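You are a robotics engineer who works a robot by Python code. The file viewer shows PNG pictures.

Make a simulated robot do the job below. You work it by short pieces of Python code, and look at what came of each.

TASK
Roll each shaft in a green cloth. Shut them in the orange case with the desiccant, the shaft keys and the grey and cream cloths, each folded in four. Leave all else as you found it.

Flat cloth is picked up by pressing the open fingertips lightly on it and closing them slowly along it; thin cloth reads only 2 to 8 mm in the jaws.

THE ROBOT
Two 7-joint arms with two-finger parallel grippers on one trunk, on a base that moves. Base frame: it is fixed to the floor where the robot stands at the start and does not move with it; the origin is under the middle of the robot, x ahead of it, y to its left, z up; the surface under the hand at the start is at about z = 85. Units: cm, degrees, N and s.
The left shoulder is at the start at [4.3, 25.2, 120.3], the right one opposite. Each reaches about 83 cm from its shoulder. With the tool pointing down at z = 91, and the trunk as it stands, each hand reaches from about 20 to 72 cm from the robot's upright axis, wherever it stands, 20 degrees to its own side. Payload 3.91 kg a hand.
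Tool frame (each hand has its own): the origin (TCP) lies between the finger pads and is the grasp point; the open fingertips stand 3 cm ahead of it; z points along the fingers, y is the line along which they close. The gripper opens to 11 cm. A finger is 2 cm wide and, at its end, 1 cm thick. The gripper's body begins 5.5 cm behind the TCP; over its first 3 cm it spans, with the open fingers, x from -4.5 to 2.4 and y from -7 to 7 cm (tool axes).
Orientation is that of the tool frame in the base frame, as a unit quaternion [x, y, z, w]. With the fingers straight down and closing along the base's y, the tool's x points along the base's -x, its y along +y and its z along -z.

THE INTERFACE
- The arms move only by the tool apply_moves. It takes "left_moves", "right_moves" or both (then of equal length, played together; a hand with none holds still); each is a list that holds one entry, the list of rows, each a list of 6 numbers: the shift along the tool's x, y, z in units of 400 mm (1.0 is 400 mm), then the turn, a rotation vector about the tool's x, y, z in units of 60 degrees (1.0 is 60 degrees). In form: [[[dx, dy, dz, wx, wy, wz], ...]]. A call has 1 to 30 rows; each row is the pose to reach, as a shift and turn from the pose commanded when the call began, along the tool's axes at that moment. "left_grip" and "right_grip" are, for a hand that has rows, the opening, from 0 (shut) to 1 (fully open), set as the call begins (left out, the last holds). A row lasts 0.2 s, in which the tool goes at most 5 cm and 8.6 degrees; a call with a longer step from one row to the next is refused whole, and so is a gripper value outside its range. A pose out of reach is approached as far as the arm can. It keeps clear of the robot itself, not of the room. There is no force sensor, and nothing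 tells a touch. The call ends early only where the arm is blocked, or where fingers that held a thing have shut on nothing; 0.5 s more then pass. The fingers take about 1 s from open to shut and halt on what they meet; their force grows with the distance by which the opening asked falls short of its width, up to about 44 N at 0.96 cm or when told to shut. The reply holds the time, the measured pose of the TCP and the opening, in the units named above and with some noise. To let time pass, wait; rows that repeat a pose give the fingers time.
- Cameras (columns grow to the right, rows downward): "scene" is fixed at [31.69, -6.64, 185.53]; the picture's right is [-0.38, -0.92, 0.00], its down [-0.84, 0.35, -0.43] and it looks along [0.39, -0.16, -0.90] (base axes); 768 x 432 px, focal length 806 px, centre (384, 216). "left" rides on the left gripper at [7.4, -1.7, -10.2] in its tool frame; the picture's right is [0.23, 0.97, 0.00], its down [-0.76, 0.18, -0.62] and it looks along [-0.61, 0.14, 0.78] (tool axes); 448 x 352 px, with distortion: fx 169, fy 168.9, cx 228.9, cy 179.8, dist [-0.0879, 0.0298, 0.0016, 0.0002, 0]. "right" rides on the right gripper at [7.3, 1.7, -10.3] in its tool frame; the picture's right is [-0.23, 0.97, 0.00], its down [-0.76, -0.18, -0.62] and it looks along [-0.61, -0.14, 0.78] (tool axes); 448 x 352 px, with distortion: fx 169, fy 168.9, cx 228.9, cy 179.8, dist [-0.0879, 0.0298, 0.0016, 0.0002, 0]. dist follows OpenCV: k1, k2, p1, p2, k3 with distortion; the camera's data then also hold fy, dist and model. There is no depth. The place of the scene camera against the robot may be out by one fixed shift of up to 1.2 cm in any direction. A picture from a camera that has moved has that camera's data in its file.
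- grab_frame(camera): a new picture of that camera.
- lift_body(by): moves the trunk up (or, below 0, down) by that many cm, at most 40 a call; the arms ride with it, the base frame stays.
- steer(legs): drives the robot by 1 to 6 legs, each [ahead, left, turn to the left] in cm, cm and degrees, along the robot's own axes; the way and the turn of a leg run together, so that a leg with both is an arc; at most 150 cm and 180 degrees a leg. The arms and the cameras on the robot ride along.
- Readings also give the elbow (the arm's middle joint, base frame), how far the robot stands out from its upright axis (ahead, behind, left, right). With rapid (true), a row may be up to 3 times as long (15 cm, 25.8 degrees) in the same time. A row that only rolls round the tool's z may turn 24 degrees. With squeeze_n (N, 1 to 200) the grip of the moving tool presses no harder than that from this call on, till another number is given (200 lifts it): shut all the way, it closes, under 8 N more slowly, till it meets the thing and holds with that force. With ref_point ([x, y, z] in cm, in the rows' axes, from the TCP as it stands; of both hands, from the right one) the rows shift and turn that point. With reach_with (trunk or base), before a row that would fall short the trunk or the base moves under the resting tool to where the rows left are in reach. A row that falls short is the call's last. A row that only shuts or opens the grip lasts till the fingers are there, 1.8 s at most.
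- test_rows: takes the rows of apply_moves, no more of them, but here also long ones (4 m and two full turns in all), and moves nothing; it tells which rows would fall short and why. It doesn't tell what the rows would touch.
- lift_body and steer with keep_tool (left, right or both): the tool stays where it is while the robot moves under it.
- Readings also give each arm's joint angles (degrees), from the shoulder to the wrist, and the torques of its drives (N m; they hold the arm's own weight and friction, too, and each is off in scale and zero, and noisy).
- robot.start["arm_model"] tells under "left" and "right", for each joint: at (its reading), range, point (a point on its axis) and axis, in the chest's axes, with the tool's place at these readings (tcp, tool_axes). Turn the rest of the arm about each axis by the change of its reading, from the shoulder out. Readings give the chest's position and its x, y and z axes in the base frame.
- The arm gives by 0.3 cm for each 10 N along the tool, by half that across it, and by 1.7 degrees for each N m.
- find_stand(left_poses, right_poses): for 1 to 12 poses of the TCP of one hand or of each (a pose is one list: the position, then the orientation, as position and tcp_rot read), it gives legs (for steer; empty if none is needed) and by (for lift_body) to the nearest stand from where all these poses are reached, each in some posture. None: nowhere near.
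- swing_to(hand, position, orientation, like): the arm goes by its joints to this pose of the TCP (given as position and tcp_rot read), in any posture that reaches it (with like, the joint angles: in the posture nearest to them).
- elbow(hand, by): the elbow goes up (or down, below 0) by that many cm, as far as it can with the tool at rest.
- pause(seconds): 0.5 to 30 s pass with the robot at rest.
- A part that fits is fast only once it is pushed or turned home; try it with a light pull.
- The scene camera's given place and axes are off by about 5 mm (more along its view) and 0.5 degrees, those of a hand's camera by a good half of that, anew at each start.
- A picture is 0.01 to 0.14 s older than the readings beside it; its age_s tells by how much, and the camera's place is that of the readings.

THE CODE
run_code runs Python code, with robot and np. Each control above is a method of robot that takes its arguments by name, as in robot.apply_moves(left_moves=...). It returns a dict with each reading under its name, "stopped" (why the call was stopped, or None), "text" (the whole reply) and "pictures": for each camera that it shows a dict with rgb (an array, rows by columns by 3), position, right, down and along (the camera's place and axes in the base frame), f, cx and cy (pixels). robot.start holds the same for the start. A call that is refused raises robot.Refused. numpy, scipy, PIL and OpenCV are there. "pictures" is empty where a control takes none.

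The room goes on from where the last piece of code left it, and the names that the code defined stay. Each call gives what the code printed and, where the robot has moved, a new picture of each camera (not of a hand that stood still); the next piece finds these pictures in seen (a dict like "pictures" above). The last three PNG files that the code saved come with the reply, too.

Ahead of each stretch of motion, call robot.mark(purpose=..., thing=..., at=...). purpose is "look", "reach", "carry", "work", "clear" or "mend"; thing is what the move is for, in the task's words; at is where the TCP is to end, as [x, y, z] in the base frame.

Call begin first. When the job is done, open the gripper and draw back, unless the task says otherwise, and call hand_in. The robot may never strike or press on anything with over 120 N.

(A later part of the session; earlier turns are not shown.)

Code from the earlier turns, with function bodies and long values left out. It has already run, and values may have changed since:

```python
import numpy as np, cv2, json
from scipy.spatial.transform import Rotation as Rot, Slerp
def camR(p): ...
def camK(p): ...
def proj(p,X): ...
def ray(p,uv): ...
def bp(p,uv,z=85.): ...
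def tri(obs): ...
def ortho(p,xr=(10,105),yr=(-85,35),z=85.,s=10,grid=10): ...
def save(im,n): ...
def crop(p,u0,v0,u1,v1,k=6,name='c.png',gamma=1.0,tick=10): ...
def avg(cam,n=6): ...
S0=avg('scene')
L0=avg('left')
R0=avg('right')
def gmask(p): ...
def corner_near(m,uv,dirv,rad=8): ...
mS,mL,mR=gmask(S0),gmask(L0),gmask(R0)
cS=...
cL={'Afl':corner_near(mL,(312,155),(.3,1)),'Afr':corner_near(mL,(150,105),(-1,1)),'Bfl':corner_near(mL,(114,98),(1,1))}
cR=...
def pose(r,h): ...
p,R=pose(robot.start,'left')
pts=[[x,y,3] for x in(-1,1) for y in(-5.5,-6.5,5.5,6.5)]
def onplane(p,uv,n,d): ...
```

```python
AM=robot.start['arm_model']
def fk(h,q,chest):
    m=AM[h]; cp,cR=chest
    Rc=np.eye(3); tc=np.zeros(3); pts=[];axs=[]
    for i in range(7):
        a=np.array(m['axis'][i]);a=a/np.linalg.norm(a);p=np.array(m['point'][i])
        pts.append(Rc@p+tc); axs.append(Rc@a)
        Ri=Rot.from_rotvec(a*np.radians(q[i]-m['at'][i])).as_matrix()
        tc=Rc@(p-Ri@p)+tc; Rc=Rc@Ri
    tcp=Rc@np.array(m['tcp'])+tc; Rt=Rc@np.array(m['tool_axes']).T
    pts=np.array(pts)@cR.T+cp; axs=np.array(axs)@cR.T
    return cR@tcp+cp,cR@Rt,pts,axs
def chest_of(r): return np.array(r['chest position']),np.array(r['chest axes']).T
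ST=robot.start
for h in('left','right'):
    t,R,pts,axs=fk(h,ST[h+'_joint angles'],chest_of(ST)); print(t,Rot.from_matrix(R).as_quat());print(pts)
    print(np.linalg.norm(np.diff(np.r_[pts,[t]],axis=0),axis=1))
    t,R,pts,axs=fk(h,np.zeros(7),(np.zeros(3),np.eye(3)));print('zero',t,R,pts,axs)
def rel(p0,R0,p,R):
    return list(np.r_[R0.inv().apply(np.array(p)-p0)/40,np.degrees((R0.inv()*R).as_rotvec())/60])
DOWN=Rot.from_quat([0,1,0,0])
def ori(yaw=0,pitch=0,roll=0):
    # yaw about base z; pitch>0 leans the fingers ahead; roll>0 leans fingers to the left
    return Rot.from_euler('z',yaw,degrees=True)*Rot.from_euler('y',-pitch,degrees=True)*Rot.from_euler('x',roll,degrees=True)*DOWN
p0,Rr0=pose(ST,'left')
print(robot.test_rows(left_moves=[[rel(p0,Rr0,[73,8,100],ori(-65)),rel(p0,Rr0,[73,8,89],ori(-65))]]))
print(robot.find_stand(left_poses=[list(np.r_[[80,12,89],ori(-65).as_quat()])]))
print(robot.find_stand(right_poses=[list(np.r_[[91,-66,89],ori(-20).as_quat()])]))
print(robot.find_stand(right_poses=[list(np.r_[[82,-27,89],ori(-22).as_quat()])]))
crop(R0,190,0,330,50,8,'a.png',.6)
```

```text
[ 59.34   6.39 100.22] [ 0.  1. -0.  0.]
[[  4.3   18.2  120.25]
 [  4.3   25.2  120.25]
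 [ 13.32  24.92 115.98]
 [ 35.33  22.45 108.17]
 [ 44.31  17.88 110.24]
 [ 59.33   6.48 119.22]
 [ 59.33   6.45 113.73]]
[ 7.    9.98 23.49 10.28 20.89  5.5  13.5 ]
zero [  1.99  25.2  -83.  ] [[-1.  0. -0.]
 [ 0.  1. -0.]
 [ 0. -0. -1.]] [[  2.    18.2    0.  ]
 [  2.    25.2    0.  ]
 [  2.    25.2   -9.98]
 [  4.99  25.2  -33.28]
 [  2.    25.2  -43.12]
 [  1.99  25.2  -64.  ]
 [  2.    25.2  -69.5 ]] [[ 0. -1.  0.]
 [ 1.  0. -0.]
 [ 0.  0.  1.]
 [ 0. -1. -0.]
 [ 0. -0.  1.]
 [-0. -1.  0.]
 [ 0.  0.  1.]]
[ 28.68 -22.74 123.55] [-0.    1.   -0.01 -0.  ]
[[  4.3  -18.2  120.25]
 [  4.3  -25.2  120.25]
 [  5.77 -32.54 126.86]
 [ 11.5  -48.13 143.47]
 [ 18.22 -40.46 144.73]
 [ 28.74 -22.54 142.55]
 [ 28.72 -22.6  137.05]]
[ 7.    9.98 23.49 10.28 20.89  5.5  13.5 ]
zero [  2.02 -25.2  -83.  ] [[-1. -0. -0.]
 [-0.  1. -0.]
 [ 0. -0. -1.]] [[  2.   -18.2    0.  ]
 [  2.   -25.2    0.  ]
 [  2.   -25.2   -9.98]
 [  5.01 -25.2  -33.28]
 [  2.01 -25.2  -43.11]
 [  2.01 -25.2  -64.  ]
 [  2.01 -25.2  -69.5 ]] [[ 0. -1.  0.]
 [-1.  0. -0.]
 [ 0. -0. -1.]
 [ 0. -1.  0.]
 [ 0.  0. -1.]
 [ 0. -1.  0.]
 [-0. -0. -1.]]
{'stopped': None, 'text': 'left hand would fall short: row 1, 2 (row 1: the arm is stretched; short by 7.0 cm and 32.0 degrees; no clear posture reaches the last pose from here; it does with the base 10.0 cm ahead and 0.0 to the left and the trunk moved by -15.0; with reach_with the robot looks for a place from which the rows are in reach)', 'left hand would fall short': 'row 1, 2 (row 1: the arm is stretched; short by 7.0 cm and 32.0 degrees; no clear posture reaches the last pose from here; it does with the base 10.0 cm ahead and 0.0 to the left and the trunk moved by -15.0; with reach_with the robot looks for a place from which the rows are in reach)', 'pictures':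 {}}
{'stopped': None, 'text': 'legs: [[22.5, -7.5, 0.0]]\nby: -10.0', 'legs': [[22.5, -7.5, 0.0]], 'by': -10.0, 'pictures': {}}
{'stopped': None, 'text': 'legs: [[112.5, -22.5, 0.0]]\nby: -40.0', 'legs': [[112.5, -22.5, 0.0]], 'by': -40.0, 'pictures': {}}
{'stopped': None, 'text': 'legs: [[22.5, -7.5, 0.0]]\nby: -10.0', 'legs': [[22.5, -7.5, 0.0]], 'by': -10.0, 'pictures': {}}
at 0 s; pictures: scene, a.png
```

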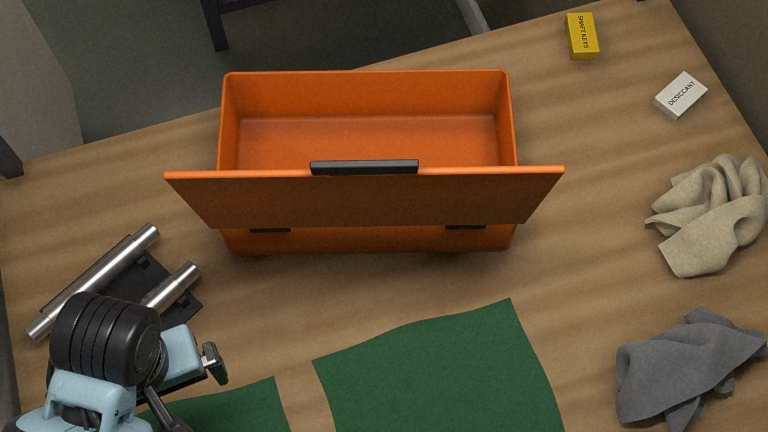

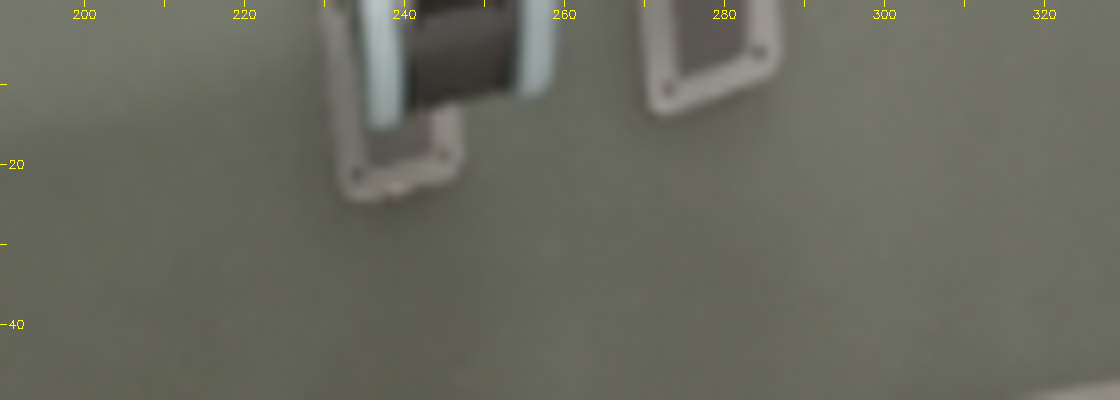

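```python
from scipy.optimize import least_squares
crop(S0,150,50,400,270,5,'a.png',.7)
crop(S0,380,50,600,270,5,'b.png',.7)
for x in (70,74,78,82,85,88,91):
    print(x,robot.find_stand(left_poses=[list(np.r_[[x,10,89],ori(-65).as_quat()])])['text'].replace('\n',' '), '|', robot.find_stand(right_poses=[list(np.r_[[x,-55,89],ori(0).as_quat()])])['text'].replace('\n',' '))
```

```text
70 legs: [[15.0, -7.5, 0.0]] by: -10.0 | legs: [[22.5, -7.5, 0.0]] by: 0.0
74 legs: [[22.5, -7.5, 0.0]] by: 0.0 | legs: [[22.5, -15.0, 0.0]] by: 0.0
78 legs: [[22.5, -7.5, 0.0]] by: -10.0 | legs: [[22.5, -15.0, 0.0]] by: -10.0
82 legs: [[22.5, -7.5, 0.0], [0.0, 0.0, -15.0]] by: 0.0 | legs: [[22.5, -15.0, 0.0]] by: -10.0
85 legs: [[15.0, -7.5, 0.0], [0.0, 0.0, -30.0]] by: -10.0 | legs: [[22.5, -15.0, 0.0]] by: -10.0
88 legs: [[15.0, -7.5, 0.0], [0.0, 0.0, -30.0]] by: -10.0 | legs: [[22.5, -15.0, 0.0]] by: -10.0
91 legs: [[15.0, -7.5, 0.0], [0.0, 0.0, -30.0]] by: -10.0 | legs: [[112.5, -15.0, 0.0]] by: -40.0
at 0 s; pictures: scene, a.png, b.png
```

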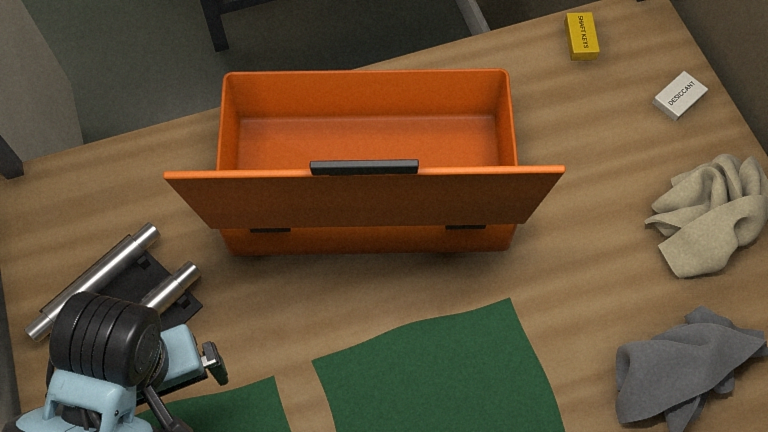

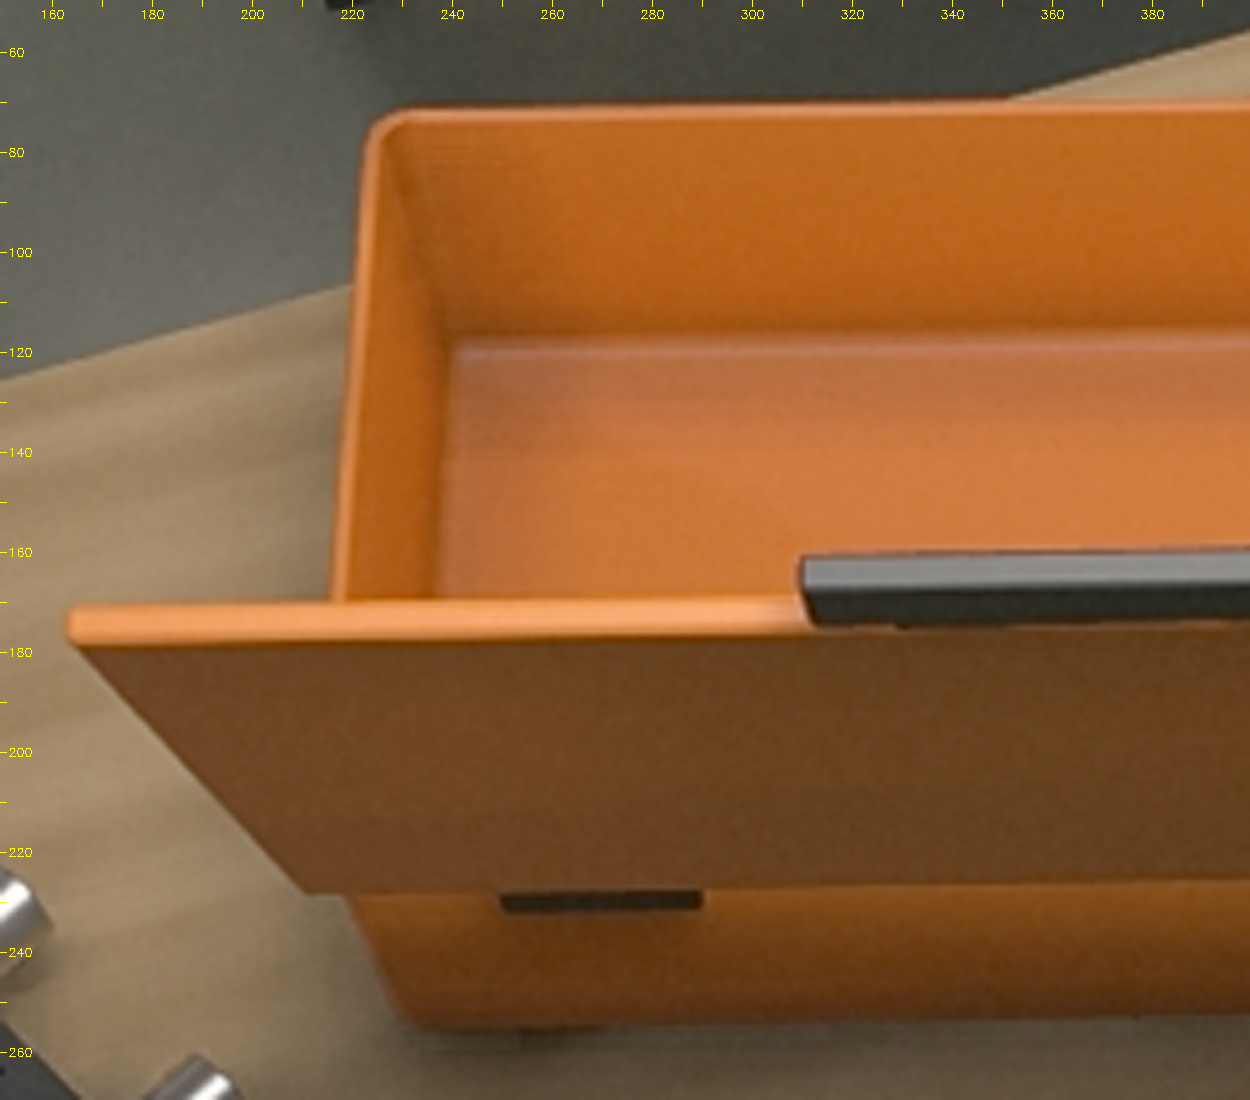

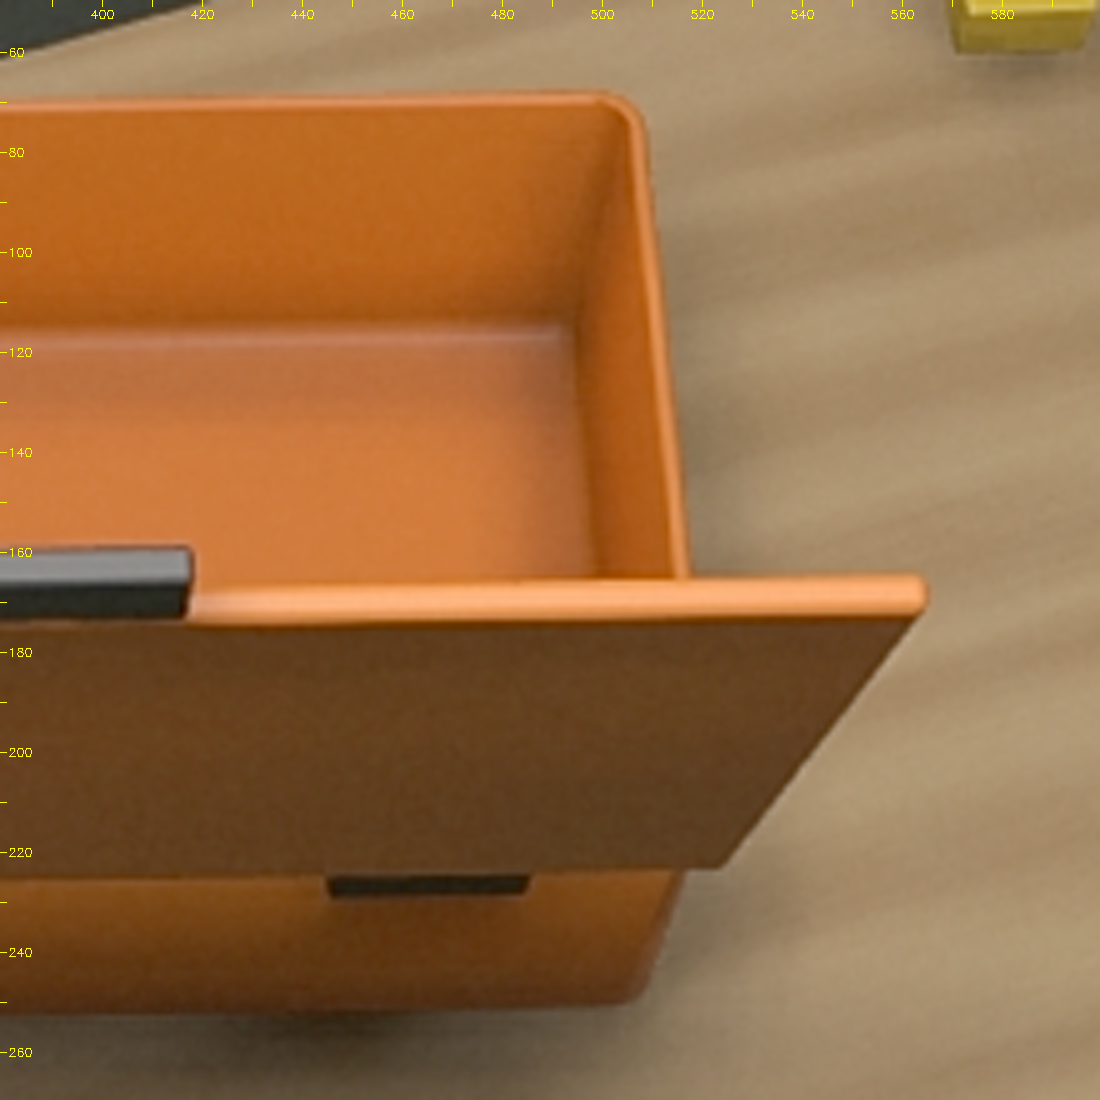

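```python
SOFF=np.array([0.2,-1.5,0.])
def fixS(p):
    q=dict(p);q['position']=np.array(p['position'])+SOFF;return q
S0c=fixS(S0)
def case_pts(v):
    cx,cy,yaw,W,D,H,ang,ov=v
    Rz=Rot.from_euler('z',yaw,degrees=True); c=np.array([cx,cy,85])
    a=np.radians(ang); hb=np.array([-D/2-0.7,0,H]); dl=np.array([np.cos(a),0,np.sin(a)]); nl=np.array([-np.sin(a),0,np.cos(a)])
    L=[[D/2,W/2,H],[D/2,-W/2,H],[-D/2,W/2,0],[-D/2,-W/2,0],[D/2-.5,W/2-.5,.5],[D/2-.5,-W/2+.5,.5]]
    for s_ in(1,-1): L.append(np.array([-D/2,0,H])+nl*.7+dl*0+[0,s_*(W/2+ov),0])
    for s_ in(1,-1): L.append(np.array([-D/2,0,H])+nl*.7+dl*(D+ov)+[0,s_*(W/2+ov),0])
    return c+Rz.apply(np.array(L,float))
obs=np.array([(223,70.7),(508.5,67.3),(229.5,255),(509,250),(239,117),(494,114),(210,228),(524.5,222.7),(162.5,178.5),(565.5,172)])
f=least_squares(lambda v:(proj(S0c,case_pts(v))-obs).ravel(),[81,-26,-22,38.5,21.8,11,100,0.2])
print(f.x,f.fun.reshape(-1,2));print(case_pts(f.x))
CASE=f.x.copy()
```

```text
[ 81.66 -26.38 -21.45  38.09  22.13  11.04 102.58   0.18] [[ 0.95  1.03]
 [-0.98  0.03]
 [-1.69  0.89]
 [ 1.    0.99]
 [ 1.15  0.13]
 [ 0.39 -0.93]
 [ 0.34 -0.98]
 [ 0.03 -1.04]
 [-0.48  0.1 ]
 [-0.3  -0.09]]
[[ 98.93 -12.7   96.04]
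 [ 85.   -48.15  96.04]
 [ 78.33  -4.61  85.  ]
 [ 64.4  -40.06  85.  ]
 [ 98.28 -12.99  85.5 ]
 [ 84.72 -47.5   85.5 ]
 [ 77.76  -4.19  95.89]
 [ 63.69 -39.98  95.89]
 [ 73.23  -2.41 117.67]
 [ 59.17 -38.2  117.67]]
at 0 s; pictures: none, as the robot has not moved
```

```python
TZ=85.0
def Rz(a): return Rot.from_euler('z',a,degrees=True)
class Box:
    def __init__(s,name,c,R,h): s.name=name;s.c=np.array(c,float);s.R=R.as_matrix();s.h=np.array(h,float)
    def d(s,P):
        q=np.abs((P-s.c)@s.R)-s.h
        return np.linalg.norm(np.maximum(q,0),axis=-1)+np.minimum(q.max(-1),0)
def casep(u,v,z):  # u across (away from hinge), v along (to the left), z over the table
    return np.array([CASE[0],CASE[1],TZ])+Rz(CASE[2]).apply([u,v,z])
def make_env(lid=None):
    W,D,H=CASE[3:6]; lid=CASE[6] if lid is None else lid; Rc=Rz(CASE[2]); T=Rz(-3.75)
    E=[Box('cab',np.array([31.9,32.2,100])+T.apply([100,50,0]),T,[100,50,100]),
       Box('wall',np.array([28,-81,100])+T.apply([0,-20,0]),T,[300,20,100]),
       Box('table',np.array([31.6,26.6,TZ-2])+T.apply([36,-52,0]),T,[36,52,2]),
       Box('post',[102.5,19.5,130],T,[2,2,45]),Box('post',[96,-78,130],T,[2,2,45]),
       Box('cfar',casep(D/2-.2,0,H/2),Rc,[.2,W/2,H/2]),Box('cnear',casep(-D/2+.2,0,H/2),Rc,[.2,W/2,H/2]),
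       Box('cleft',casep(0,W/2-.2,H/2),Rc,[D/2,.2,H/2]),Box('cright',casep(0,-W/2+.2,H/2),Rc,[D/2,.2,H/2])]
    Rl=Rc*Rot.from_euler('y',-lid,degrees=True); hp=casep(-D/2,0,H)
    E+=[Box('lid',hp+Rl.apply([D/2+.1,0,.35]),Rl,[D/2+.1,W/2+.2,.35]),Box('tab',hp+Rl.apply([D+1.4,0,.35]),Rl,[1.3,5.2,.35])]
    return E
ENV=make_env()
def hand_pts(h,w=11):
    P=[];r=[];n=[]
    for z in(-5.5,-8.5):
        for x in(-4.5,-1,2.4):
            for y in(-1,-.5,0,.5,1): P.append([x,y*(7 if (w>8 and x==-1) else 6),z]);r.append(0);n.append('body')
    for s_ in(-1,1):
        for z in(3,0,-3):
            for x in(-1,1): P.append([x,s_*(w/2+(1 if z>0 else 1.8)),z]);r.append(0);n.append('finger')
    P.append([7.4,-1.7 if h=='left' else 1.7,-11]);r.append(2.8);n.append('cam')
    P.append([0,0,-13]);r.append(4.8);n.append('neck')
    P.append([0,0,-19]);r.append(6.2);n.append('wrist')
    return np.array(P,float),np.array(r,float),n
def clear_arm(h,q,chest,w=5,skip=()):
    t,R,pts,_=fk(h,q,chest); S,E_,W_=pts[1],pts[3],pts[5]
    hp,hr,hn=hand_pts(h,w); P=[t+hp@R.T];r=list(hr);n=list(hn)
    for a,b,r0,r1,nm in((S,E_,7,7.3,'upper'),(E_,W_,7.3,5.7,'fore')):
        u=np.linspace(0,1,9); P.append(a+np.outer(u,b-a)); r+=list(r0+(r1-r0)*u); n+=[nm]*9
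    P=np.vstack(P);r=np.array(r);best=(1e9,)
    for B in ENV:
        if B.name in skip: continue
        d=B.d(P)-r
        if B.name=='table': d=np.where(np.array(n)=='finger',99,d)
        i=d.argmin()
        if d[i]<best[0]: best=(round(float(d[i]),1),n[i],B.name)
    return best
def ik(h,q,chest,p,R,it=60,qref=None):
    q=np.array(q,float);rg=np.array(AM[h]['range']);Rm=R.as_matrix()
    for k in range(it):
        t,Rt,pts,axs=fk(h,q,chest)
        e=np.r_[(np.array(p)-t)/30,Rot.from_matrix(Rm@Rt.T).as_rotvec()]
        if np.linalg.norm(e)<3e-4: break
        J=np.r_[np.cross(axs,t-pts).T/30,axs.T]; free=np.ones(7,bool)
        for _ in range(3):
            Jf=J*free; dq=np.degrees(Jf.T@np.linalg.solve(Jf@Jf.T+1e-4*np.eye(6),e))
            bad=((q>=rg[:,1]-1e-6)&(dq>0))|((q<=rg[:,0]+1e-6)&(dq<0))
            if not bad.any(): break
            free&=~bad
        m=np.abs(dq).max(); q=np.clip(q+dq*min(1,10/(m+1e-9)),rg[:,0],rg[:,1])
    return q,np.linalg.norm(e[:3])*30,np.degrees(np.linalg.norm(e[3:]))
def postures(h,chest,p,R,n=60,w=5,seed=0,skip=()):
    rs=np.random.RandomState(seed);rg=np.array(AM[h]['range']);out=[]
    for i in range(n):
        q,ep,er=ik(h,rs.uniform(rg[:,0],rg[:,1]),chest,p,R,80)
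        if ep<.1 and er<.3:
            out.append((q,fk(h,q,chest)[2][3],min((q-rg[:,0]).min(),(rg[:,1]-q).min()),clear_arm(h,q,chest,w,skip)))
    return out
CH0=chest_of(ST)
def chest_at(x,y,hd,base=None):
    cp,cR=base if base is not None else (CH0[0],CH0[1])
    return np.array([x,y,0])+Rz(hd).apply(cp),Rz(hd).as_matrix()@cR
def interp(wps,v=4.5,w=8.0,n=None,smooth=1):
    # wps: list of (p,R); returns evenly timed poses after the first
    P=np.array([a for a,b in wps],float);Rs=Rot.from_quat([b.as_quat() for a,b in wps])
    seg=np.maximum(np.maximum(np.linalg.norm(np.diff(P,axis=0),axis=1)/v,np.degrees((Rs[:-1].inv()*Rs[1:]).magnitude())/w),1e-3)
    T=np.r_[0,np.cumsum(seg)]; n=n or max(1,int(np.ceil(T[-1]-1e-6)))
    tt=np.linspace(0,T[-1],n+1)[1:]; sl=Slerp(T,Rs)
    return [(np.array([np.interp(t,T,P[:,k]) for k in range(3)]),sl(min(t,T[-1]))) for t in tt]
def sim(h,q,chest,poses,w=5,skip=(),verbose=True):
    worst=(99,);ee=0
    for i,(p,R) in enumerate(poses):
        ch=chest[i] if isinstance(chest,list) else chest
        q,ep,er=ik(h,q,ch,p,R); c=clear_arm(h,q,ch,w,skip); ee=max(ee,ep+er/5)
        if c[0]<worst[0]: worst=c+(i,)
    if verbose: print(h,'q',q.round(0),'elbow',fk(h,q,ch)[2][3].round(0),'worst',worst,'err %.1f'%ee)
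    return q
# options for the right arm at the later loading stand
for st in [(20,-25,0),(19,-38,0),(17,-38,20),(14,-40,35)]:
    ch=chest_at(*st)
    for nm,pp,RR in [('case mid-right',casep(1,-4,5),ori(-21.45+90)),('same, other turn',casep(1,-4,5),ori(-21.45-90)),('keys',[90.5,-66.5,88.5],ori(-20,20))]:
        o=postures('right',ch,pp,RR,30)
        o.sort(key=lambda a:-a[3][0])
        print(st,nm,[(a[0].round(0).tolist(),a[1].round(0).tolist(),a[3]) for a in o[:1]])
```

```text
(20, -25, 0) case mid-right [([94.0, 3.0, -80.0, 46.0, -107.0, 86.0, 154.0], [57.0, -49.0, 112.0], (-1.3, 'fore', 'lid'))]
(20, -25, 0) same, other turn [([104.0, 3.0, -105.0, 46.0, -83.0, 75.0, -25.0], [57.0, -49.0, 116.0], (-0.8, 'fore', 'lid'))]
(20, -25, 0) keys [([87.0, 25.0, -54.0, 31.0, -130.0, 67.0, -157.0], [54.0, -62.0, 110.0], (4.6, 'body', 'post'))]
(19, -38, 0) case mid-right []
(19, -38, 0) same, other turn []
(19, -38, 0) keys [([87.0, 16.0, -58.0, 37.0, -135.0, 71.0, -142.0], [54.0, -70.0, 109.0], (4.6, 'body', 'post'))]
(17, -38, 20) case mid-right [([119.0, 3.0, -147.0, 50.0, -40.0, 58.0, 158.0], [61.0, -49.0, 123.0], (1.9, 'fore', 'lid'))]
(17, -38, 20) same, other turn [([106.0, 13.0, -109.0, 50.0, -80.0, 73.0, -12.0], [62.0, -53.0, 117.0], (3.7, 'body', 'cfar'))]
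(17, -38, 20) keys [([-53.0, 141.0, 18.0, 67.0, 116.0, -33.0, 57.0], [61.0, -70.0, 126.0], (4.6, 'body', 'post'))]
(14, -40, 35) case mid-right [([121.0, 26.0, -142.0, 64.0, -54.0, 56.0, 168.0], [64.0, -51.0, 125.0], (3.7, 'body', 'cfar'))]
(14, -40, 35) same, other turn [([98.0, 36.0, -89.0, 64.0, -96.0, 80.0, -5.0], [65.0, -56.0, 115.0], (3.7, 'body', 'cfar'))]
(14, -40, 35) keys [([66.0, 11.0, 58.0, 75.0, 148.0, 88.0, 172.0], [57.0, -52.0, 99.0], (4.6, 'body', 'post'))]
at 0 s; pictures: none, as the robot has not moved
```

```python
chS2=chest_at(18,-25,-4)
for pr,pt in (([38,-24,100],30),([40,-22,102],40),([42,-24,104],45)):
    pw=np.array([18,-25,0])+Rz(-4).apply(pr); Rw=ori(-4,pt)
    o=[a for a in postures('right',chS2,pw,Rw,120) if a[3][0]>1]
    o.sort(key=lambda a:a[1][2])
    print(pr,pt,pw)
    for a in o[::max(1,len(o)//8)]: print('  ',a[0].round(0),a[1].round(0),round(a[2]),a[3])
```

```text
[38, -24, 100] 30 [ 54.23 -51.59 100.  ]
[40, -22, 102] 40 [ 56.37 -49.74 102.  ]
[42, -24, 104] 45 [ 58.22 -51.87 104.  ]
at 0 s; pictures: none, as the robot has not moved
```

```python
for pr,pt in (([38,-24,100],30),([33,-24,97],25),([32,-25,96],15),([30,-25,100],10),([35,-25,94],30)):
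    pw=np.array([18,-25,0])+Rz(-4).apply(pr); Rw=ori(-4,pt)
    o=postures('right',chS2,pw,Rw,80)
    o=[a for a in o if a[0][5]<0 and a[0][1]<90]
    o.sort(key=lambda a:a[1][2])
    print(pr,pt,pw,len(o))
    for a in o[::max(1,len(o)//6)]: print('  ',a[0].round(0),a[1].round(0),round(a[2]),a[3])
```

```text
[38, -24, 100] 30 [ 54.23 -51.59 100.  ] 0
[33, -24, 97] 25 [ 49.25 -51.24  97.  ] 0
[32, -25, 96] 15 [ 48.18 -52.17  96.  ] 0
[30, -25, 100] 10 [ 46.18 -52.03 100.  ] 0
[35, -25, 94] 30 [ 51.17 -52.38  94.  ] 0
at 0 s; pictures: none, as the robot has not moved
```

```python
for pr,pt in (([46,-27,104],45),([44,-26,99],35),([42,-25,98],25)):
    pw=np.array([18,-25,0])+Rz(-4).apply(pr); Rw=ori(-4,pt)
    o=postures('right',chS2,pw,Rw,120)
    o=[a for a in o if a[0][5]<0 and a[0][1]<90]
    o.sort(key=lambda a:a[1][2])
    print(pr,pt,pw,len(o))
    for a in o[::max(1,len(o)//8)]: print('  ',a[0].round(0),a[1].round(0),round(a[2]),a[3])
```

```text
[46, -27, 104] 45 [ 62.   -55.14 104.  ] 31
   [  39.    5.    2.  138.    6. -113.    3.] [ 34. -54.  90.] 2 (-2.2, 'upper', 'table')
   [  39.   16.   -4.  138.   14. -111.   15.] [ 34. -60.  91.] 4 (-1.2, 'upper', 'table')
   [  40.   21.   -6.  138.   17. -110.   21.] [ 33. -63.  92.] 5 (-0.2, 'upper', 'table')
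   [  43.  -23.   16.  138.  -16. -110.  -30.] [ 37. -39.  93.] 0 (0.9, 'upper', 'table')
   [  43.  -23.   16.  138.  -16. -110.  -30.] [ 37. -39.  93.] 0 (0.9, 'upper', 'table')
   [  42.   32.  -13.  138.   24. -105.   33.] [ 33. -68.  95.] 6 (2.7, 'upper', 'table')
   [ 51.  51. -29. 138.  34. -95.  52.] [ 33. -76. 103.] 6 (-2.3, 'upper', 'wall')
   [ 56.  55. -35. 138.  36. -92.  56.] [ 33. -78. 105.] 6 (-3.8, 'upper', 'wall')
   [ 62.  60. -43. 138.  37. -88.  61.] [ 33. -79. 108.] 6 (-5.1, 'upper', 'wall')
   [100.  68. -86. 138.  41. -76.  76.] [ 34. -81. 118.] 6 (-7.1, 'upper', 'wall')
   [ 146.   59. -139.  138.   40.  -60.   95.] [ 35. -79. 130.] 6 (-4.8, 'upper', 'wall')
[44, -26, 99] 35 [ 60.08 -54.01  99.  ] 28
   [  35.   14.   -5.  137.   13. -115.   15.] [ 32. -59.  90.] 0 (-2.4, 'upper', 'table')
   [  36.  -16.   10.  137.  -13. -115.  -21.] [ 33. -42.  90.] 0 (-1.9, 'upper', 'table')
   [  36.   21.   -9.  137.   18. -113.   23.] [ 31. -63.  91.] 2 (-1.1, 'upper', 'table')
   [  38.  -23.   14.  137.  -19. -113.  -28.] [ 34. -39.  92.] 0 (-0.5, 'upper', 'table')
   [  38.  -23.   14.  137.  -19. -113.  -28.] [ 34. -39.  92.] 0 (-0.5, 'upper', 'table')
   [  39.   33.  -17.  137.   27. -108.   36.] [ 32. -69.  95.] 7 (2.3, 'upper', 'table')
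   [ 50.  51. -34. 137.  37. -97.  54.] [ 32. -76. 102.] 7 (-2.1, 'upper', 'wall')
   [ 59.  57. -45. 137.  40. -91.  61.] [ 33. -78. 106.] 7 (-4.1, 'upper', 'wall')
   [106.  65. -99. 137.  46. -74.  80.] [ 35. -80. 119.] 7 (-6.2, 'upper', 'wall')
   [ 141.   55. -140.  137.   46.  -59.   96.] [ 38. -78. 129.] 7 (-3.4, 'upper', 'wall')
[42, -25, 98] 25 [ 58.15 -52.87  98.  ] 20
   [  44.   35.  -22.  135.   36. -115.   43.] [ 33. -70.  96.] 0 (3.7, 'upper', 'table')
   [  44.   35.  -22.  135.   36. -115.   43.] [ 33. -70.  96.] 0 (3.8, 'upper', 'table')
   [  44.   36.  -22.  135.   36. -115.   44.] [ 33. -70.  96.] 0 (3.9, 'upper', 'table')
   [  51.   47.  -33.  135.   44. -106.   54.] [ 34. -74. 101.] 9 (-0.4, 'upper', 'wall')
   [  53.   48.  -35.  135.   45. -105.   56.] [ 34. -75. 102.] 9 (-0.9, 'upper', 'wall')
   [  54.   49.  -37.  135.   46. -104.   57.] [ 34. -75. 103.] 9 (-1.4, 'upper', 'wall')
   [ 60.  53. -44. 135.  49. -99.  61.] [ 34. -77. 105.] 9 (-2.8, 'upper', 'wall')
   [ 70.  58. -56. 135.  52. -93.  66.] [ 35. -78. 109.] 9 (-4.3, 'upper', 'wall')
   [ 109.   62. -101.  135.   58.  -76.   78.] [ 37. -80. 120.] 9 (-5.4, 'upper', 'wall')
   [ 141.   52. -138.  135.   60.  -58.   90.] [ 39. -77. 130.] 9 (-2.4, 'upper', 'wall')
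at 0 s; pictures: none, as the robot has not moved
```

```python
prR=np.array([47,-28,108.]);RrR=ori(0,45)
qR,ep,er=ik('right',[48,24,-9,134,18,-108,23],CH0,prR,RrR);print(qR,ep,er,fk('right',qR,chS2)[2][3],clear_arm('right',qR,chS2,11))
q0=np.array(ST['right_joint angles'])
for u in np.linspace(0,1,9):
    q=q0+(qR-q0)*u;t,R,pts,_=fk('right',q,CH0);print(round(u,2),t,pts[3],clear_arm('right',q,CH0,11))
qRb=qR+np.array([0,0,0,0,-180,0,-180]);qRb[5]*=-1
print(qRb)
for u in np.linspace(0,1,9):
    q=q0+(qRb-q0)*u;t,R,pts,_=fk('right',q,CH0);print(round(u,2),t,pts[3],clear_arm('right',q,CH0,11))
# left
pL,RL=pose(ST,'left'); q=ST['left_joint angles']
chs=[chest_at(0,-25*u,-4*u) for u in np.linspace(0,1,11)[1:]]
q=sim('left',q,chs,[(pL,RL)]*10,11)
wp=interp([(pL,RL),([56,10,97],ori(-65.4))]);q=sim('left',q,chs[-1],wp,6)
print([clear_arm('left',q,chest_at(x,-25,-4),6) for x in range(0,19,3)])
q1=sim('left',q,chS2,interp([([74,8.7,97],ori(-65.4)),([73.4,8.7,89],ori(-65.4))]),5)
q1=sim('left',q1,chS2,interp([([73.4,8.7,89],ori(-65.4)),([73.4,8.7,94],ori(-65.4)),([62,2,94],ori(-80)),([50,-22.8,92],ori(-94.5)),([50,-22.8,88.4],ori(-94.5))]),3)
q1=sim('left',q1,chS2,interp([([50,-22.8,88.4],ori(-94.5)),([50,-22.8,94],ori(-94.5)),([62,2,95],ori(-80)),([80.5,12.4,95],ori(-65.4)),([80.5,12.4,89],ori(-65.4))]),5)
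```

```text
[  47.98   23.97   -5.99  136.44   23.25 -114.63   23.34] 0.00018887270610009902 0.0004134391468588034 [ 36.9  -64.85  94.94] (2.6, 'upper', 'table')
0.0 [ 28.68 -22.74 123.55] [ 11.5  -48.13 143.47] (24.4, 'upper', 'wall')
0.12 [ 31.28 -18.8  126.57] [  8.82 -53.3  137.76] (19.1, 'upper', 'wall')
0.25 [ 34.93 -18.95 133.66] [  7.16 -56.8  130.72] (15.5, 'upper', 'wall')
0.38 [ 38.88 -24.94 140.13] [  6.81 -58.41 122.92] (13.9, 'upper', 'wall')
0.5 [ 42.85 -34.36 141.26] [  7.87 -58.01 115.05] (14.3, 'upper', 'wall')
0.62 [ 46.74 -42.03 135.44] [ 10.24 -55.62 107.77] (14.8, 'finger', 'lid')
0.75 [ 49.74 -43.44 125.07] [ 13.64 -51.37 101.69] (6.0, 'finger', 'lid')
0.88 [ 50.27 -37.69 114.7 ] [ 17.62 -45.52  97.32] (8.1, 'upper', 'table')
1.0 [ 47. -28. 108.] [ 21.64 -38.43  94.94] (4.2, 'upper', 'table')
[  47.98   23.97   -5.99  136.44 -156.75  114.63 -156.66]
0.0 [ 28.68 -22.74 123.55] [ 11.5  -48.13 143.47] (24.4, 'upper', 'wall')
0.12 [ 31.54 -29.9  123.01] [  8.82 -53.3  137.76] (19.1, 'upper', 'wall')
0.25 [ 33.63 -35.96 120.96] [  7.16 -56.8  130.72] (15.5, 'upper', 'wall')
0.38 [ 35.51 -40.21 117.71] [  6.81 -58.41 122.92] (13.9, 'upper', 'wall')
0.5 [ 37.58 -42.17 113.88] [  7.87 -58.01 115.05] (14.3, 'upper', 'wall')
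0.62 [ 40.01 -41.67 110.3 ] [ 10.24 -55.62 107.77] (16.9, 'upper', 'wall')
0.75 [ 42.67 -38.84 107.75] [ 13.64 -51.37 101.69] (13.8, 'upper', 'table')
0.88 [ 45.18 -34.09 106.88] [ 17.62 -45.52  97.32] (8.1, 'upper', 'table')
1.0 [ 46.99 -28.   108.  ] [ 21.64 -38.43  94.94] (4.2, 'upper', 'table')
left q [  79.   37.  -37.   77.   57. -114.   25.] elbow [ 32.  17. 108.] worst (1.7, 'upper', 'cab', 0) err 0.0
left q [  75.   48.  -43.   85.   65. -106.  -37.] elbow [ 28.  22. 109.] worst (3.7, 'upper', 'cab', 8) err 0.0
[(3.7, 'upper', 'cab'), (3.2, 'upper', 'cab'), (3.0, 'upper', 'cab'), (2.8, 'upper', 'cab'), (2.6, 'upper', 'cab'), (2.4, 'upper', 'cab'), (2.2, 'upper', 'cab')]
left q [ 67.  46. -45.  84.  61. -97. -37.] elbow [ 45.  21. 105.] worst (2.7, 'upper', 'cab', 0) err 0.0
left q [  65.   20.  -71.  121.   53. -111.   -3.] elbow [48.  7. 98.] worst (0.0, 'upper', 'cab', 3) err 0.0
left q [ 80.  39. -53.  57.  62. -92. -51.] elbow [ 50.  17. 108.] worst (-0.7, 'upper', 'cab', 7) err 0.0
at 0 s; pictures: none, as the robot has not moved
```

```python
class S: pass
S.r=robot.start; S.cmd={h:pose(robot.start,h) for h in('left','right')}; S.cmd['left']=(S.cmd['left'][0],DOWN); S.pics={}
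def upd(r,sync=()):
    S.r=r
    for k,v in r.get('pictures',{}).items(): S.pics[k]=v
    for h in sync: S.cmd[h]=pose(r,h)
    return r
def ypr(R):
    z=R.apply([0,0,1]);y=R.apply([0,1,0]);return 'z%s y%s'%(z.round(2),y.round(2))
def stat(r=None,hs=('left','right')):
    r=r or S.r
    print('t',r['time'],'stopped',r['stopped'],'base',r['robot x, y, heading'],'out',r['stands out'])
    for h in hs:
        p,R=pose(r,h); print(' ',h,p,'dev',(p-S.cmd[h][0]).round(2),np.degrees((R*S.cmd[h][1].inv()).as_rotvec()).round(1),'w',r[h+'_grip_width'],'elb',r[h+'_elbow'],'q',np.round(r[h+'_joint angles']).astype(int).tolist(),clear_arm(h,r[h+'_joint angles'],chest_of(r),r[h+'_grip_width']))
robot.mark(purpose='reach',thing='green cloth',at=[47,-28,108])
try:
    r=robot.swing_to(hand='right',position=[47,-28,108],orientation=ori(0,47).as_quat().tolist(),like=[48,25,-7,136,23,-112,24])
    upd(r,['right']); stat()
except robot.Refused as e: print('refused',e)
```

```text
t 5.2 stopped None base [0.07, 0.03, -0.3] out [65.0, 28.0, 32.0, 60.0]
  left [ 59.33   6.36 100.21] dev [ 0.    0.   -0.02] [-0.3  0.  -0.3] w 11.01 elb [35.3, 22.41, 108.19] q [84, -2, -37, 61, 37, -115, 37] (2.1, 'upper', 'cab')
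  right [ 46.99 -28.02 108.  ] dev [0. 0. 0.] [0. 0. 0.] w 11.01 elb [19.31, -52.9, 109.09] q [65, 59, -38, 137, 42, -90, 58] (12.2, 'finger', 'lid')
at 5 s; pictures: scene, right
```

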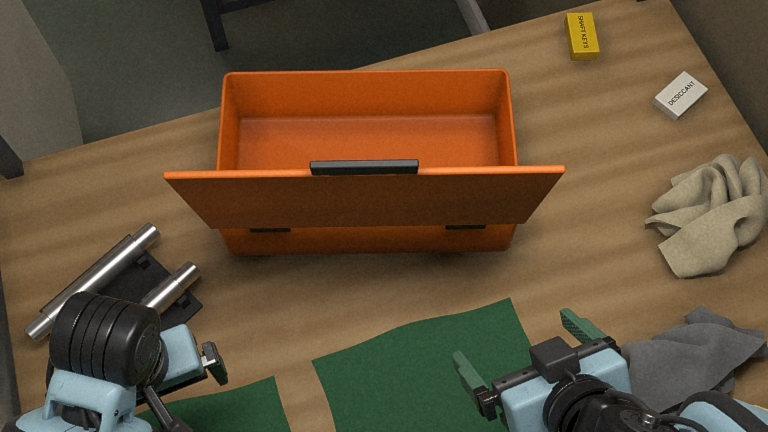

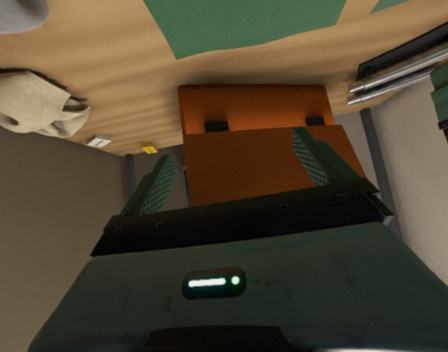

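```python
R1=seen['right'];S1=seen['scene']
r=upd(robot.elbow(hand='right',by=-11),['right']);stat(hs=['right'])
robot.mark(purpose='reach',thing='shaft',at=[59,-3,100])
r=upd(robot.steer(legs=[[0,-10,0]]),['left','right']);stat()
r=upd(robot.steer(legs=[[0,-18,-3.7]],keep_tool='left'),['left','right']);stat()
```

```text
t 6.6 stopped None base [0.06, 0.03, -0.3] out [65.0, 28.0, 32.0, 53.0]
  right [ 46.99 -28.03 107.95] dev [0. 0. 0.] [0. 0. 0.] w 11.01 elb [20.29, -44.91, 98.5] q [49, 38, -14, 137, 31, -106, 37] (7.7, 'upper', 'table')
t 8.0 stopped None base [-0.06, -9.83, 0.0] out [65.0, 28.0, 32.0, 53.0]
  left [ 59.31  -3.75 100.26] dev [0. 0. 0.] [0. 0. 0.] w 11.01 elb [35.29, 12.51, 108.2] q [84, -2, -37, 61, 37, -115, 37] (6.4, 'wrist', 'lid')
  right [ 46.99 -38.17 107.93] dev [0. 0. 0.] [0. 0. 0.] w 11.01 elb [20.28, -54.89, 98.51] q [49, 38, -14, 137, 31, -106, 37] (7.4, 'upper', 'table')
t 14.6 stopped stopped in leg 1: the robot was blocked (the scanner: something stands in an arm's way); the commanded pose is now the measured one base [0.02, -25.28, -3.4] out [64.0, 28.0, 46.0, 53.0]
  left [ 59.31  -3.04 100.19] dev [0. 0. 0.] [0. 0. 0.] w 11.01 elb [34.09, 10.59, 107.51] q [80, 26, -39, 76, 53, -115, 33] (6.7, 'wrist', 'lid')
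  right [ 44.92 -56.05 107.95] dev [0. 0. 0.] [0. 0. 0.] w 11.01 elb [17.32, -71.52, 98.51] q [49, 38, -14, 137, 31, -106, 37] (1.5, 'upper', 'wall')
at 15 s; pictures: scene, right, left
```

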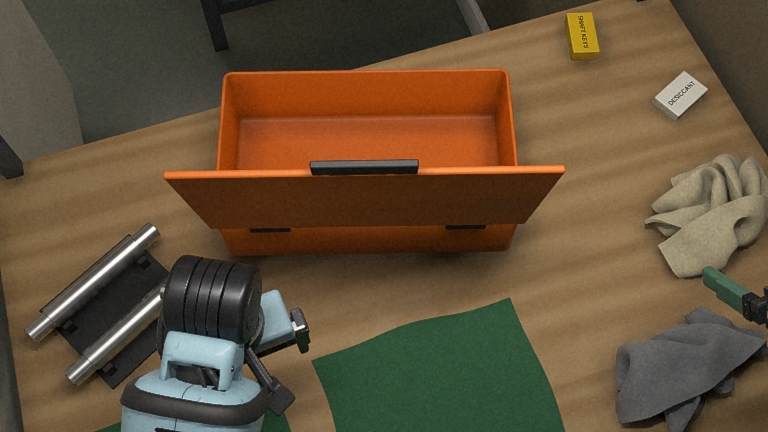

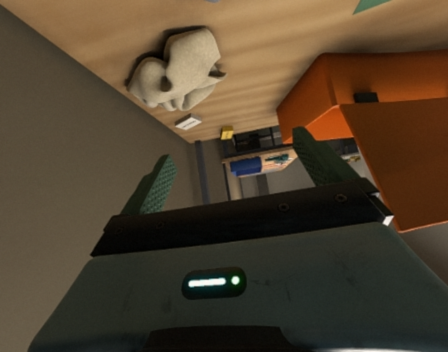

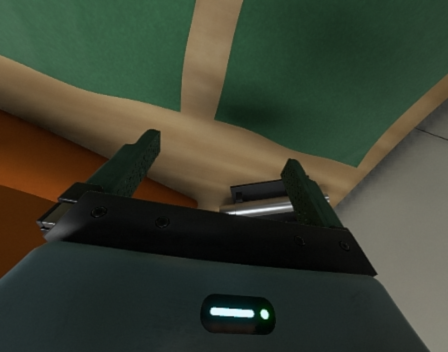

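```python
L1=avg('left');S2=avg('scene');R2=avg('right');S2c=fixS(S2)
crop(S2,10,205,240,400,5,'a.png',.7)
crop(R1,330,20,448,130,8,'b.png',.7)
crop(L1,190,140,370,240,6,'c.png',.7)
```

```text
at 15 s; pictures: a.png, b.png, c.png
```

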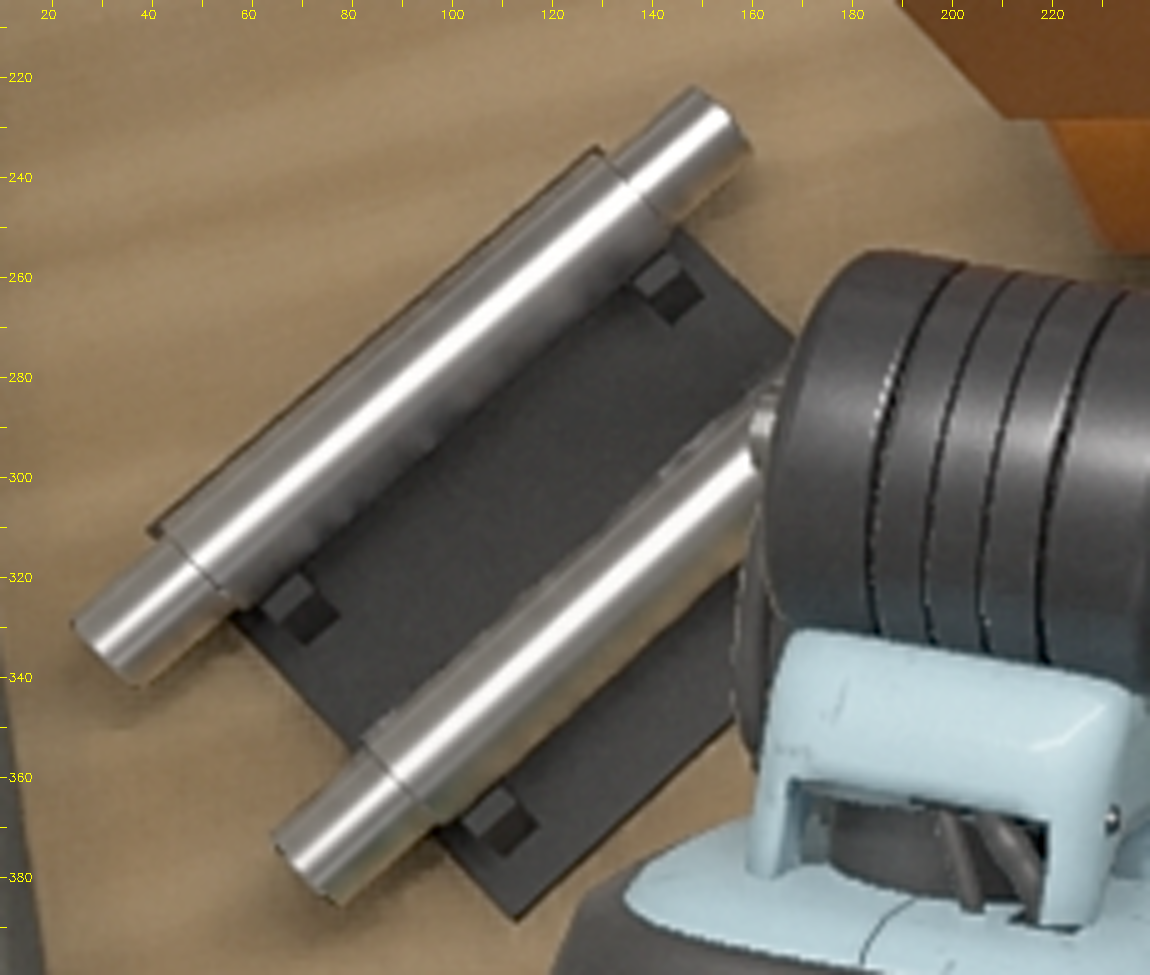

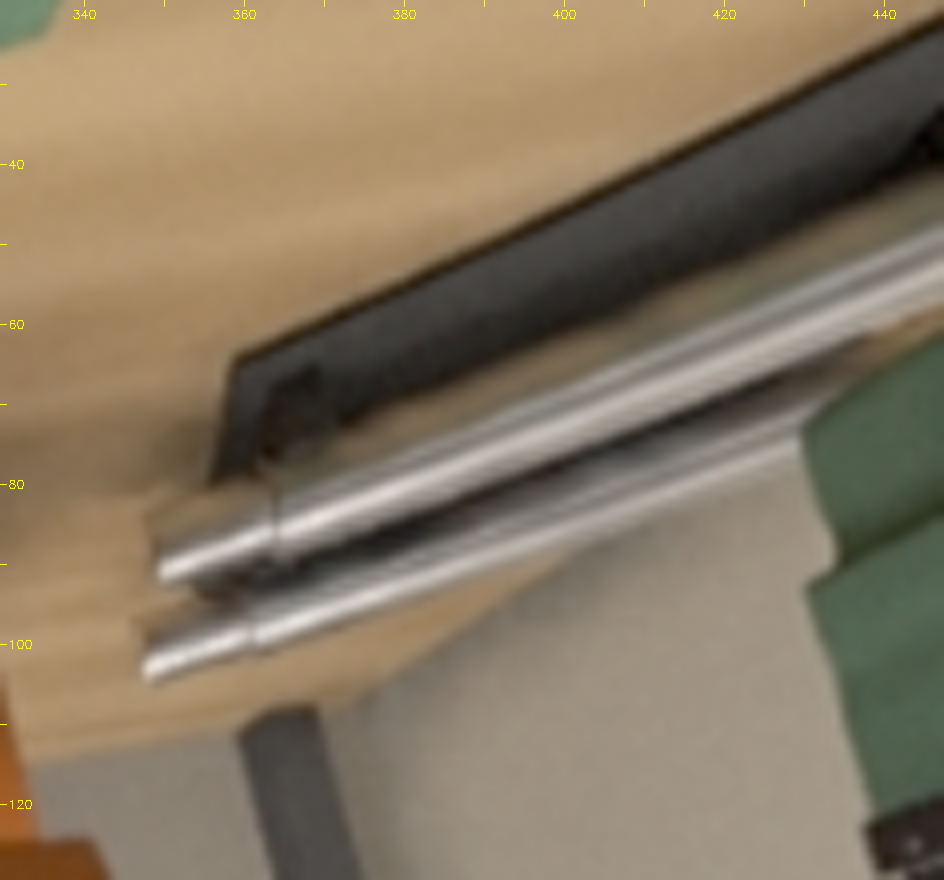

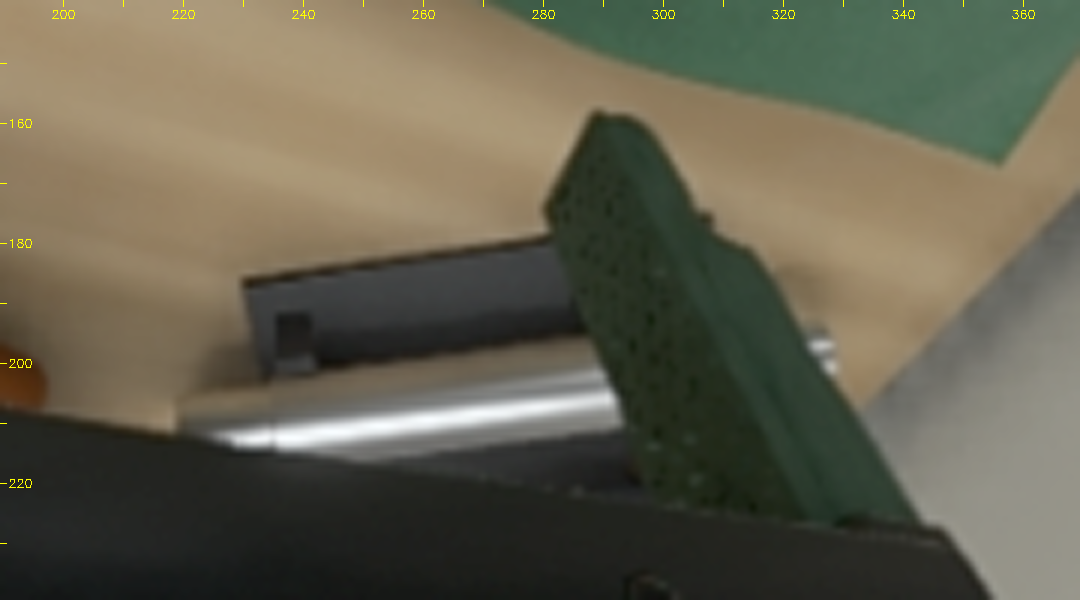

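```python
mL1=gmask(L1)
c1={'Afl':corner_near(mL1,(356,166),(.3,1)),'Afr':corner_near(mL1,(216,118),(-1,1)),'Bfl':corner_near(mL1,(181,110),(1,1))}
for k in c1: print(k,c1[k],bp(L1,c1[k]),bp(L0,cL[k]),tri([(L0,cL[k]),(L1,c1[k])]))
print('rack nr',tri([(L0,(180.5,177.5)),(L1,(229.5,186))]),tri([(L0,(180.5,177.5)),(L1,(229.5,186)),(R1,(358.3,63.6))]),bp(S0c,(202,306)),bp(R1,(358.3,63.6)))
print('rack',bp(S2c,[(202,305.5),(129,233.5),(38.5,310),(112,388.5)],85.3))
for z in (86.6,87,87.5):
    f_=bp(S2c,[(30,335.5),(153.5,228)],z);n_=bp(S2c,[(70.7,380),(194.5,267.5)],z)
    print(z,f_.mean(0),n_.mean(0),np.degrees(np.arctan2(*(f_[1]-f_[0])[[0,1]]*[1,-1])),np.degrees(np.arctan2(*(n_[1]-n_[0])[[0,1]]*[1,-1])),np.linalg.norm(f_[1]-f_[0]))
# near shaft: axis pixel rows in the hand cameras
for z in (86.6,87,87.5):
    print(z,bp(L0,[(262.5,192)],z),bp(L1,[(270,205.3)],z),bp(R1,[(363.5,84.5),(349,86.5)],z))
print('dia',np.linalg.norm(np.diff(bp(S2c,[(81.5,353),(96,369.5)],87),axis=0)))
```

```text
Afl [355.96 166.29] [[63.17 22.2  85.  ]] [[63.1  22.09 85.  ]] (array([63.03, 21.94, 85.23]), [array([-0.1,  0.2]), array([ 0.1, -0.2])])
Afr [214.96 118.96] [[60.82 -4.93 85.  ]] [[60.74 -5.24 85.  ]] (array([60.5 , -4.92, 85.83]), [array([-0. ,  0.3]), array([ 0.1, -0.3])])
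Bfl [178.79 110.62] [[ 60.74 -10.39  85.  ]] [[ 60.61 -10.64  85.  ]] (array([ 60.44, -10.23,  85.69]), [array([-0. ,  0.5]), array([ 0.1, -0.4])])
rack nr (array([72.78,  0.1 , 85.67]), [array([-0. , -0.1]), array([-0. ,  0.1])]) (array([71.56,  0.31, 86.6 ]), [array([ 0.3, -1.9]), array([ 2.6, -1.3]), array([-3.1,  3.9])]) [[72.84  0.69 85.  ]] [[72.92  2.13 85.  ]]
rack [[72.78  0.65 85.3 ]
 [86.48  6.8  85.3 ]
 [80.36 20.51 85.3 ]
 [66.63 14.23 85.3 ]]
86.6 [81.04 12.6  86.6 ] [73.43  9.15 86.6 ] 24.736833361907877 24.715530471579118 20.388827499157358
87 [80.84 12.52 87.  ] [73.26  9.08 87.  ] 24.73683336190784 24.715530471579147 20.306390109086973
87.5 [80.59 12.41 87.5 ] [73.05  8.99 87.5 ] 24.736833361907827 24.715530471579154 20.203343371498985
86.6 [[72.02 15.84 86.6 ]] [[75.18  9.24 86.6 ]] [[80.02  7.18 86.6 ]
 [79.43  3.13 86.6 ]]
87 [[71.69 15.66 87.  ]] [[74.79  9.   87.  ]] [[79.24  6.6  87.  ]
 [78.66  2.62 87.  ]]
87.5 [[71.27 15.43 87.5 ]] [[74.3   8.71 87.5 ]] [[78.25  5.88 87.5 ]
 [77.69  1.99 87.5 ]]
dia 2.990570433511867
at 15 s; pictures: none, as the robot has not moved
```

```python
def pad(ps,n): return ps+[ps[-1]]*(n-len(ps))
def plan(left=None,right=None,v=4.5,w=8.0,n=None):
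    W={h:[S.cmd[h]]+[(np.array(p,float),R) for p,R in x] for h,x in(('left',left),('right',right)) if x}
    N=n or max(len(interp(x,v,w)) for x in W.values())
    return {h:interp(x,v,w,n=N) for h,x in W.items()}
def check(PL,wd=5,skip=()):
    for h,ps in PL.items(): sim(h,S.r[h+'_joint angles'],chest_of(S.r),ps,wd,skip)
def play(PL,lg=None,rg=None,quiet=False,**kw):
    N=len(next(iter(PL.values())))
    for i in range(0,N,30):
        a=dict(kw)
        for h,ps in PL.items():
            a[h+'_moves']=[[[float(x) for x in rel(*S.cmd[h],p,R)] for p,R in ps[i:i+30]]]
        if lg is not None and i==0: a['left_grip']=float(np.clip(lg/11,0,1))
        if rg is not None and i==0: a['right_grip']=float(np.clip(rg/11,0,1))
        r=upd(robot.apply_moves(**a))
        for h,ps in PL.items(): S.cmd[h]=ps[i:i+30][-1]
        if r['stopped']:
            print('STOPPED',r['text'])
            for h in PL: S.cmd[h]=pose(r,h)
            break
    if not quiet: stat(hs=list(PL))
    return r
def go(left=None,right=None,v=4.5,w=8.0,n=None,lg=None,rg=None,**kw):
    return play(plan(left,right,v,w,n),lg,rg,**kw)
def steer_to(x,y,hd,keep=None):
    bx,by,bh=S.r['robot x, y, heading']; d=Rz(-bh).apply([x-bx,y-by,0]); dh=hd-bh
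    # arc leg: invert the arc map
    th=np.radians(dh)
    if abs(th)>1e-3:
        A=np.array([[np.sin(th),-(1-np.cos(th))],[1-np.cos(th),np.sin(th)]])/th; a=np.linalg.solve(A,d[:2])
    else: a=d[:2]
    kw={'keep_tool':keep} if keep else {}
    r=upd(robot.steer(legs=[[float(a[0]),float(a[1]),float(dh)]],**kw),['left','right']);stat();return r
PL=plan(left=[([55.3,7.8,97],ori(-65.3))]);check(PL,6)
robot.mark(purpose='reach',thing='shaft',at=[72.9,8.4,89.5])
r=play(PL,lg=6)
for x in (6,12,17.5):
    print([clear_arm(h,r[h+'_joint angles'],chest_at(x,-25.3+x*.04,-3.4),6) for h in('left','right')])
```

```text
left q [  75.   45.  -43.   86.   64. -107.  -35.] elbow [ 28.  20. 108.] worst (5.0, 'upper', 'cab', 8) err 0.0
t 16.8 stopped None base [0.02, -25.28, -3.4] out [60.0, 28.0, 57.0, 53.0]
  left [55.29  7.78 97.04] dev [-0.01 -0.02  0.04] [-0.1  0.3 -0.3] w 6.02 elb [28.29, 21.9, 111.2] q [82, 49, -56, 86, 72, -101, -33] (3.7, 'upper', 'cab')
[(2.5, 'upper', 'cab'), (2.3, 'upper', 'wall')]
[(1.9, 'upper', 'cab'), (2.9, 'upper', 'wall')]
[(1.3, 'upper', 'cab'), (3.5, 'upper', 'wall')]
at 17 s; pictures: scene, left
```

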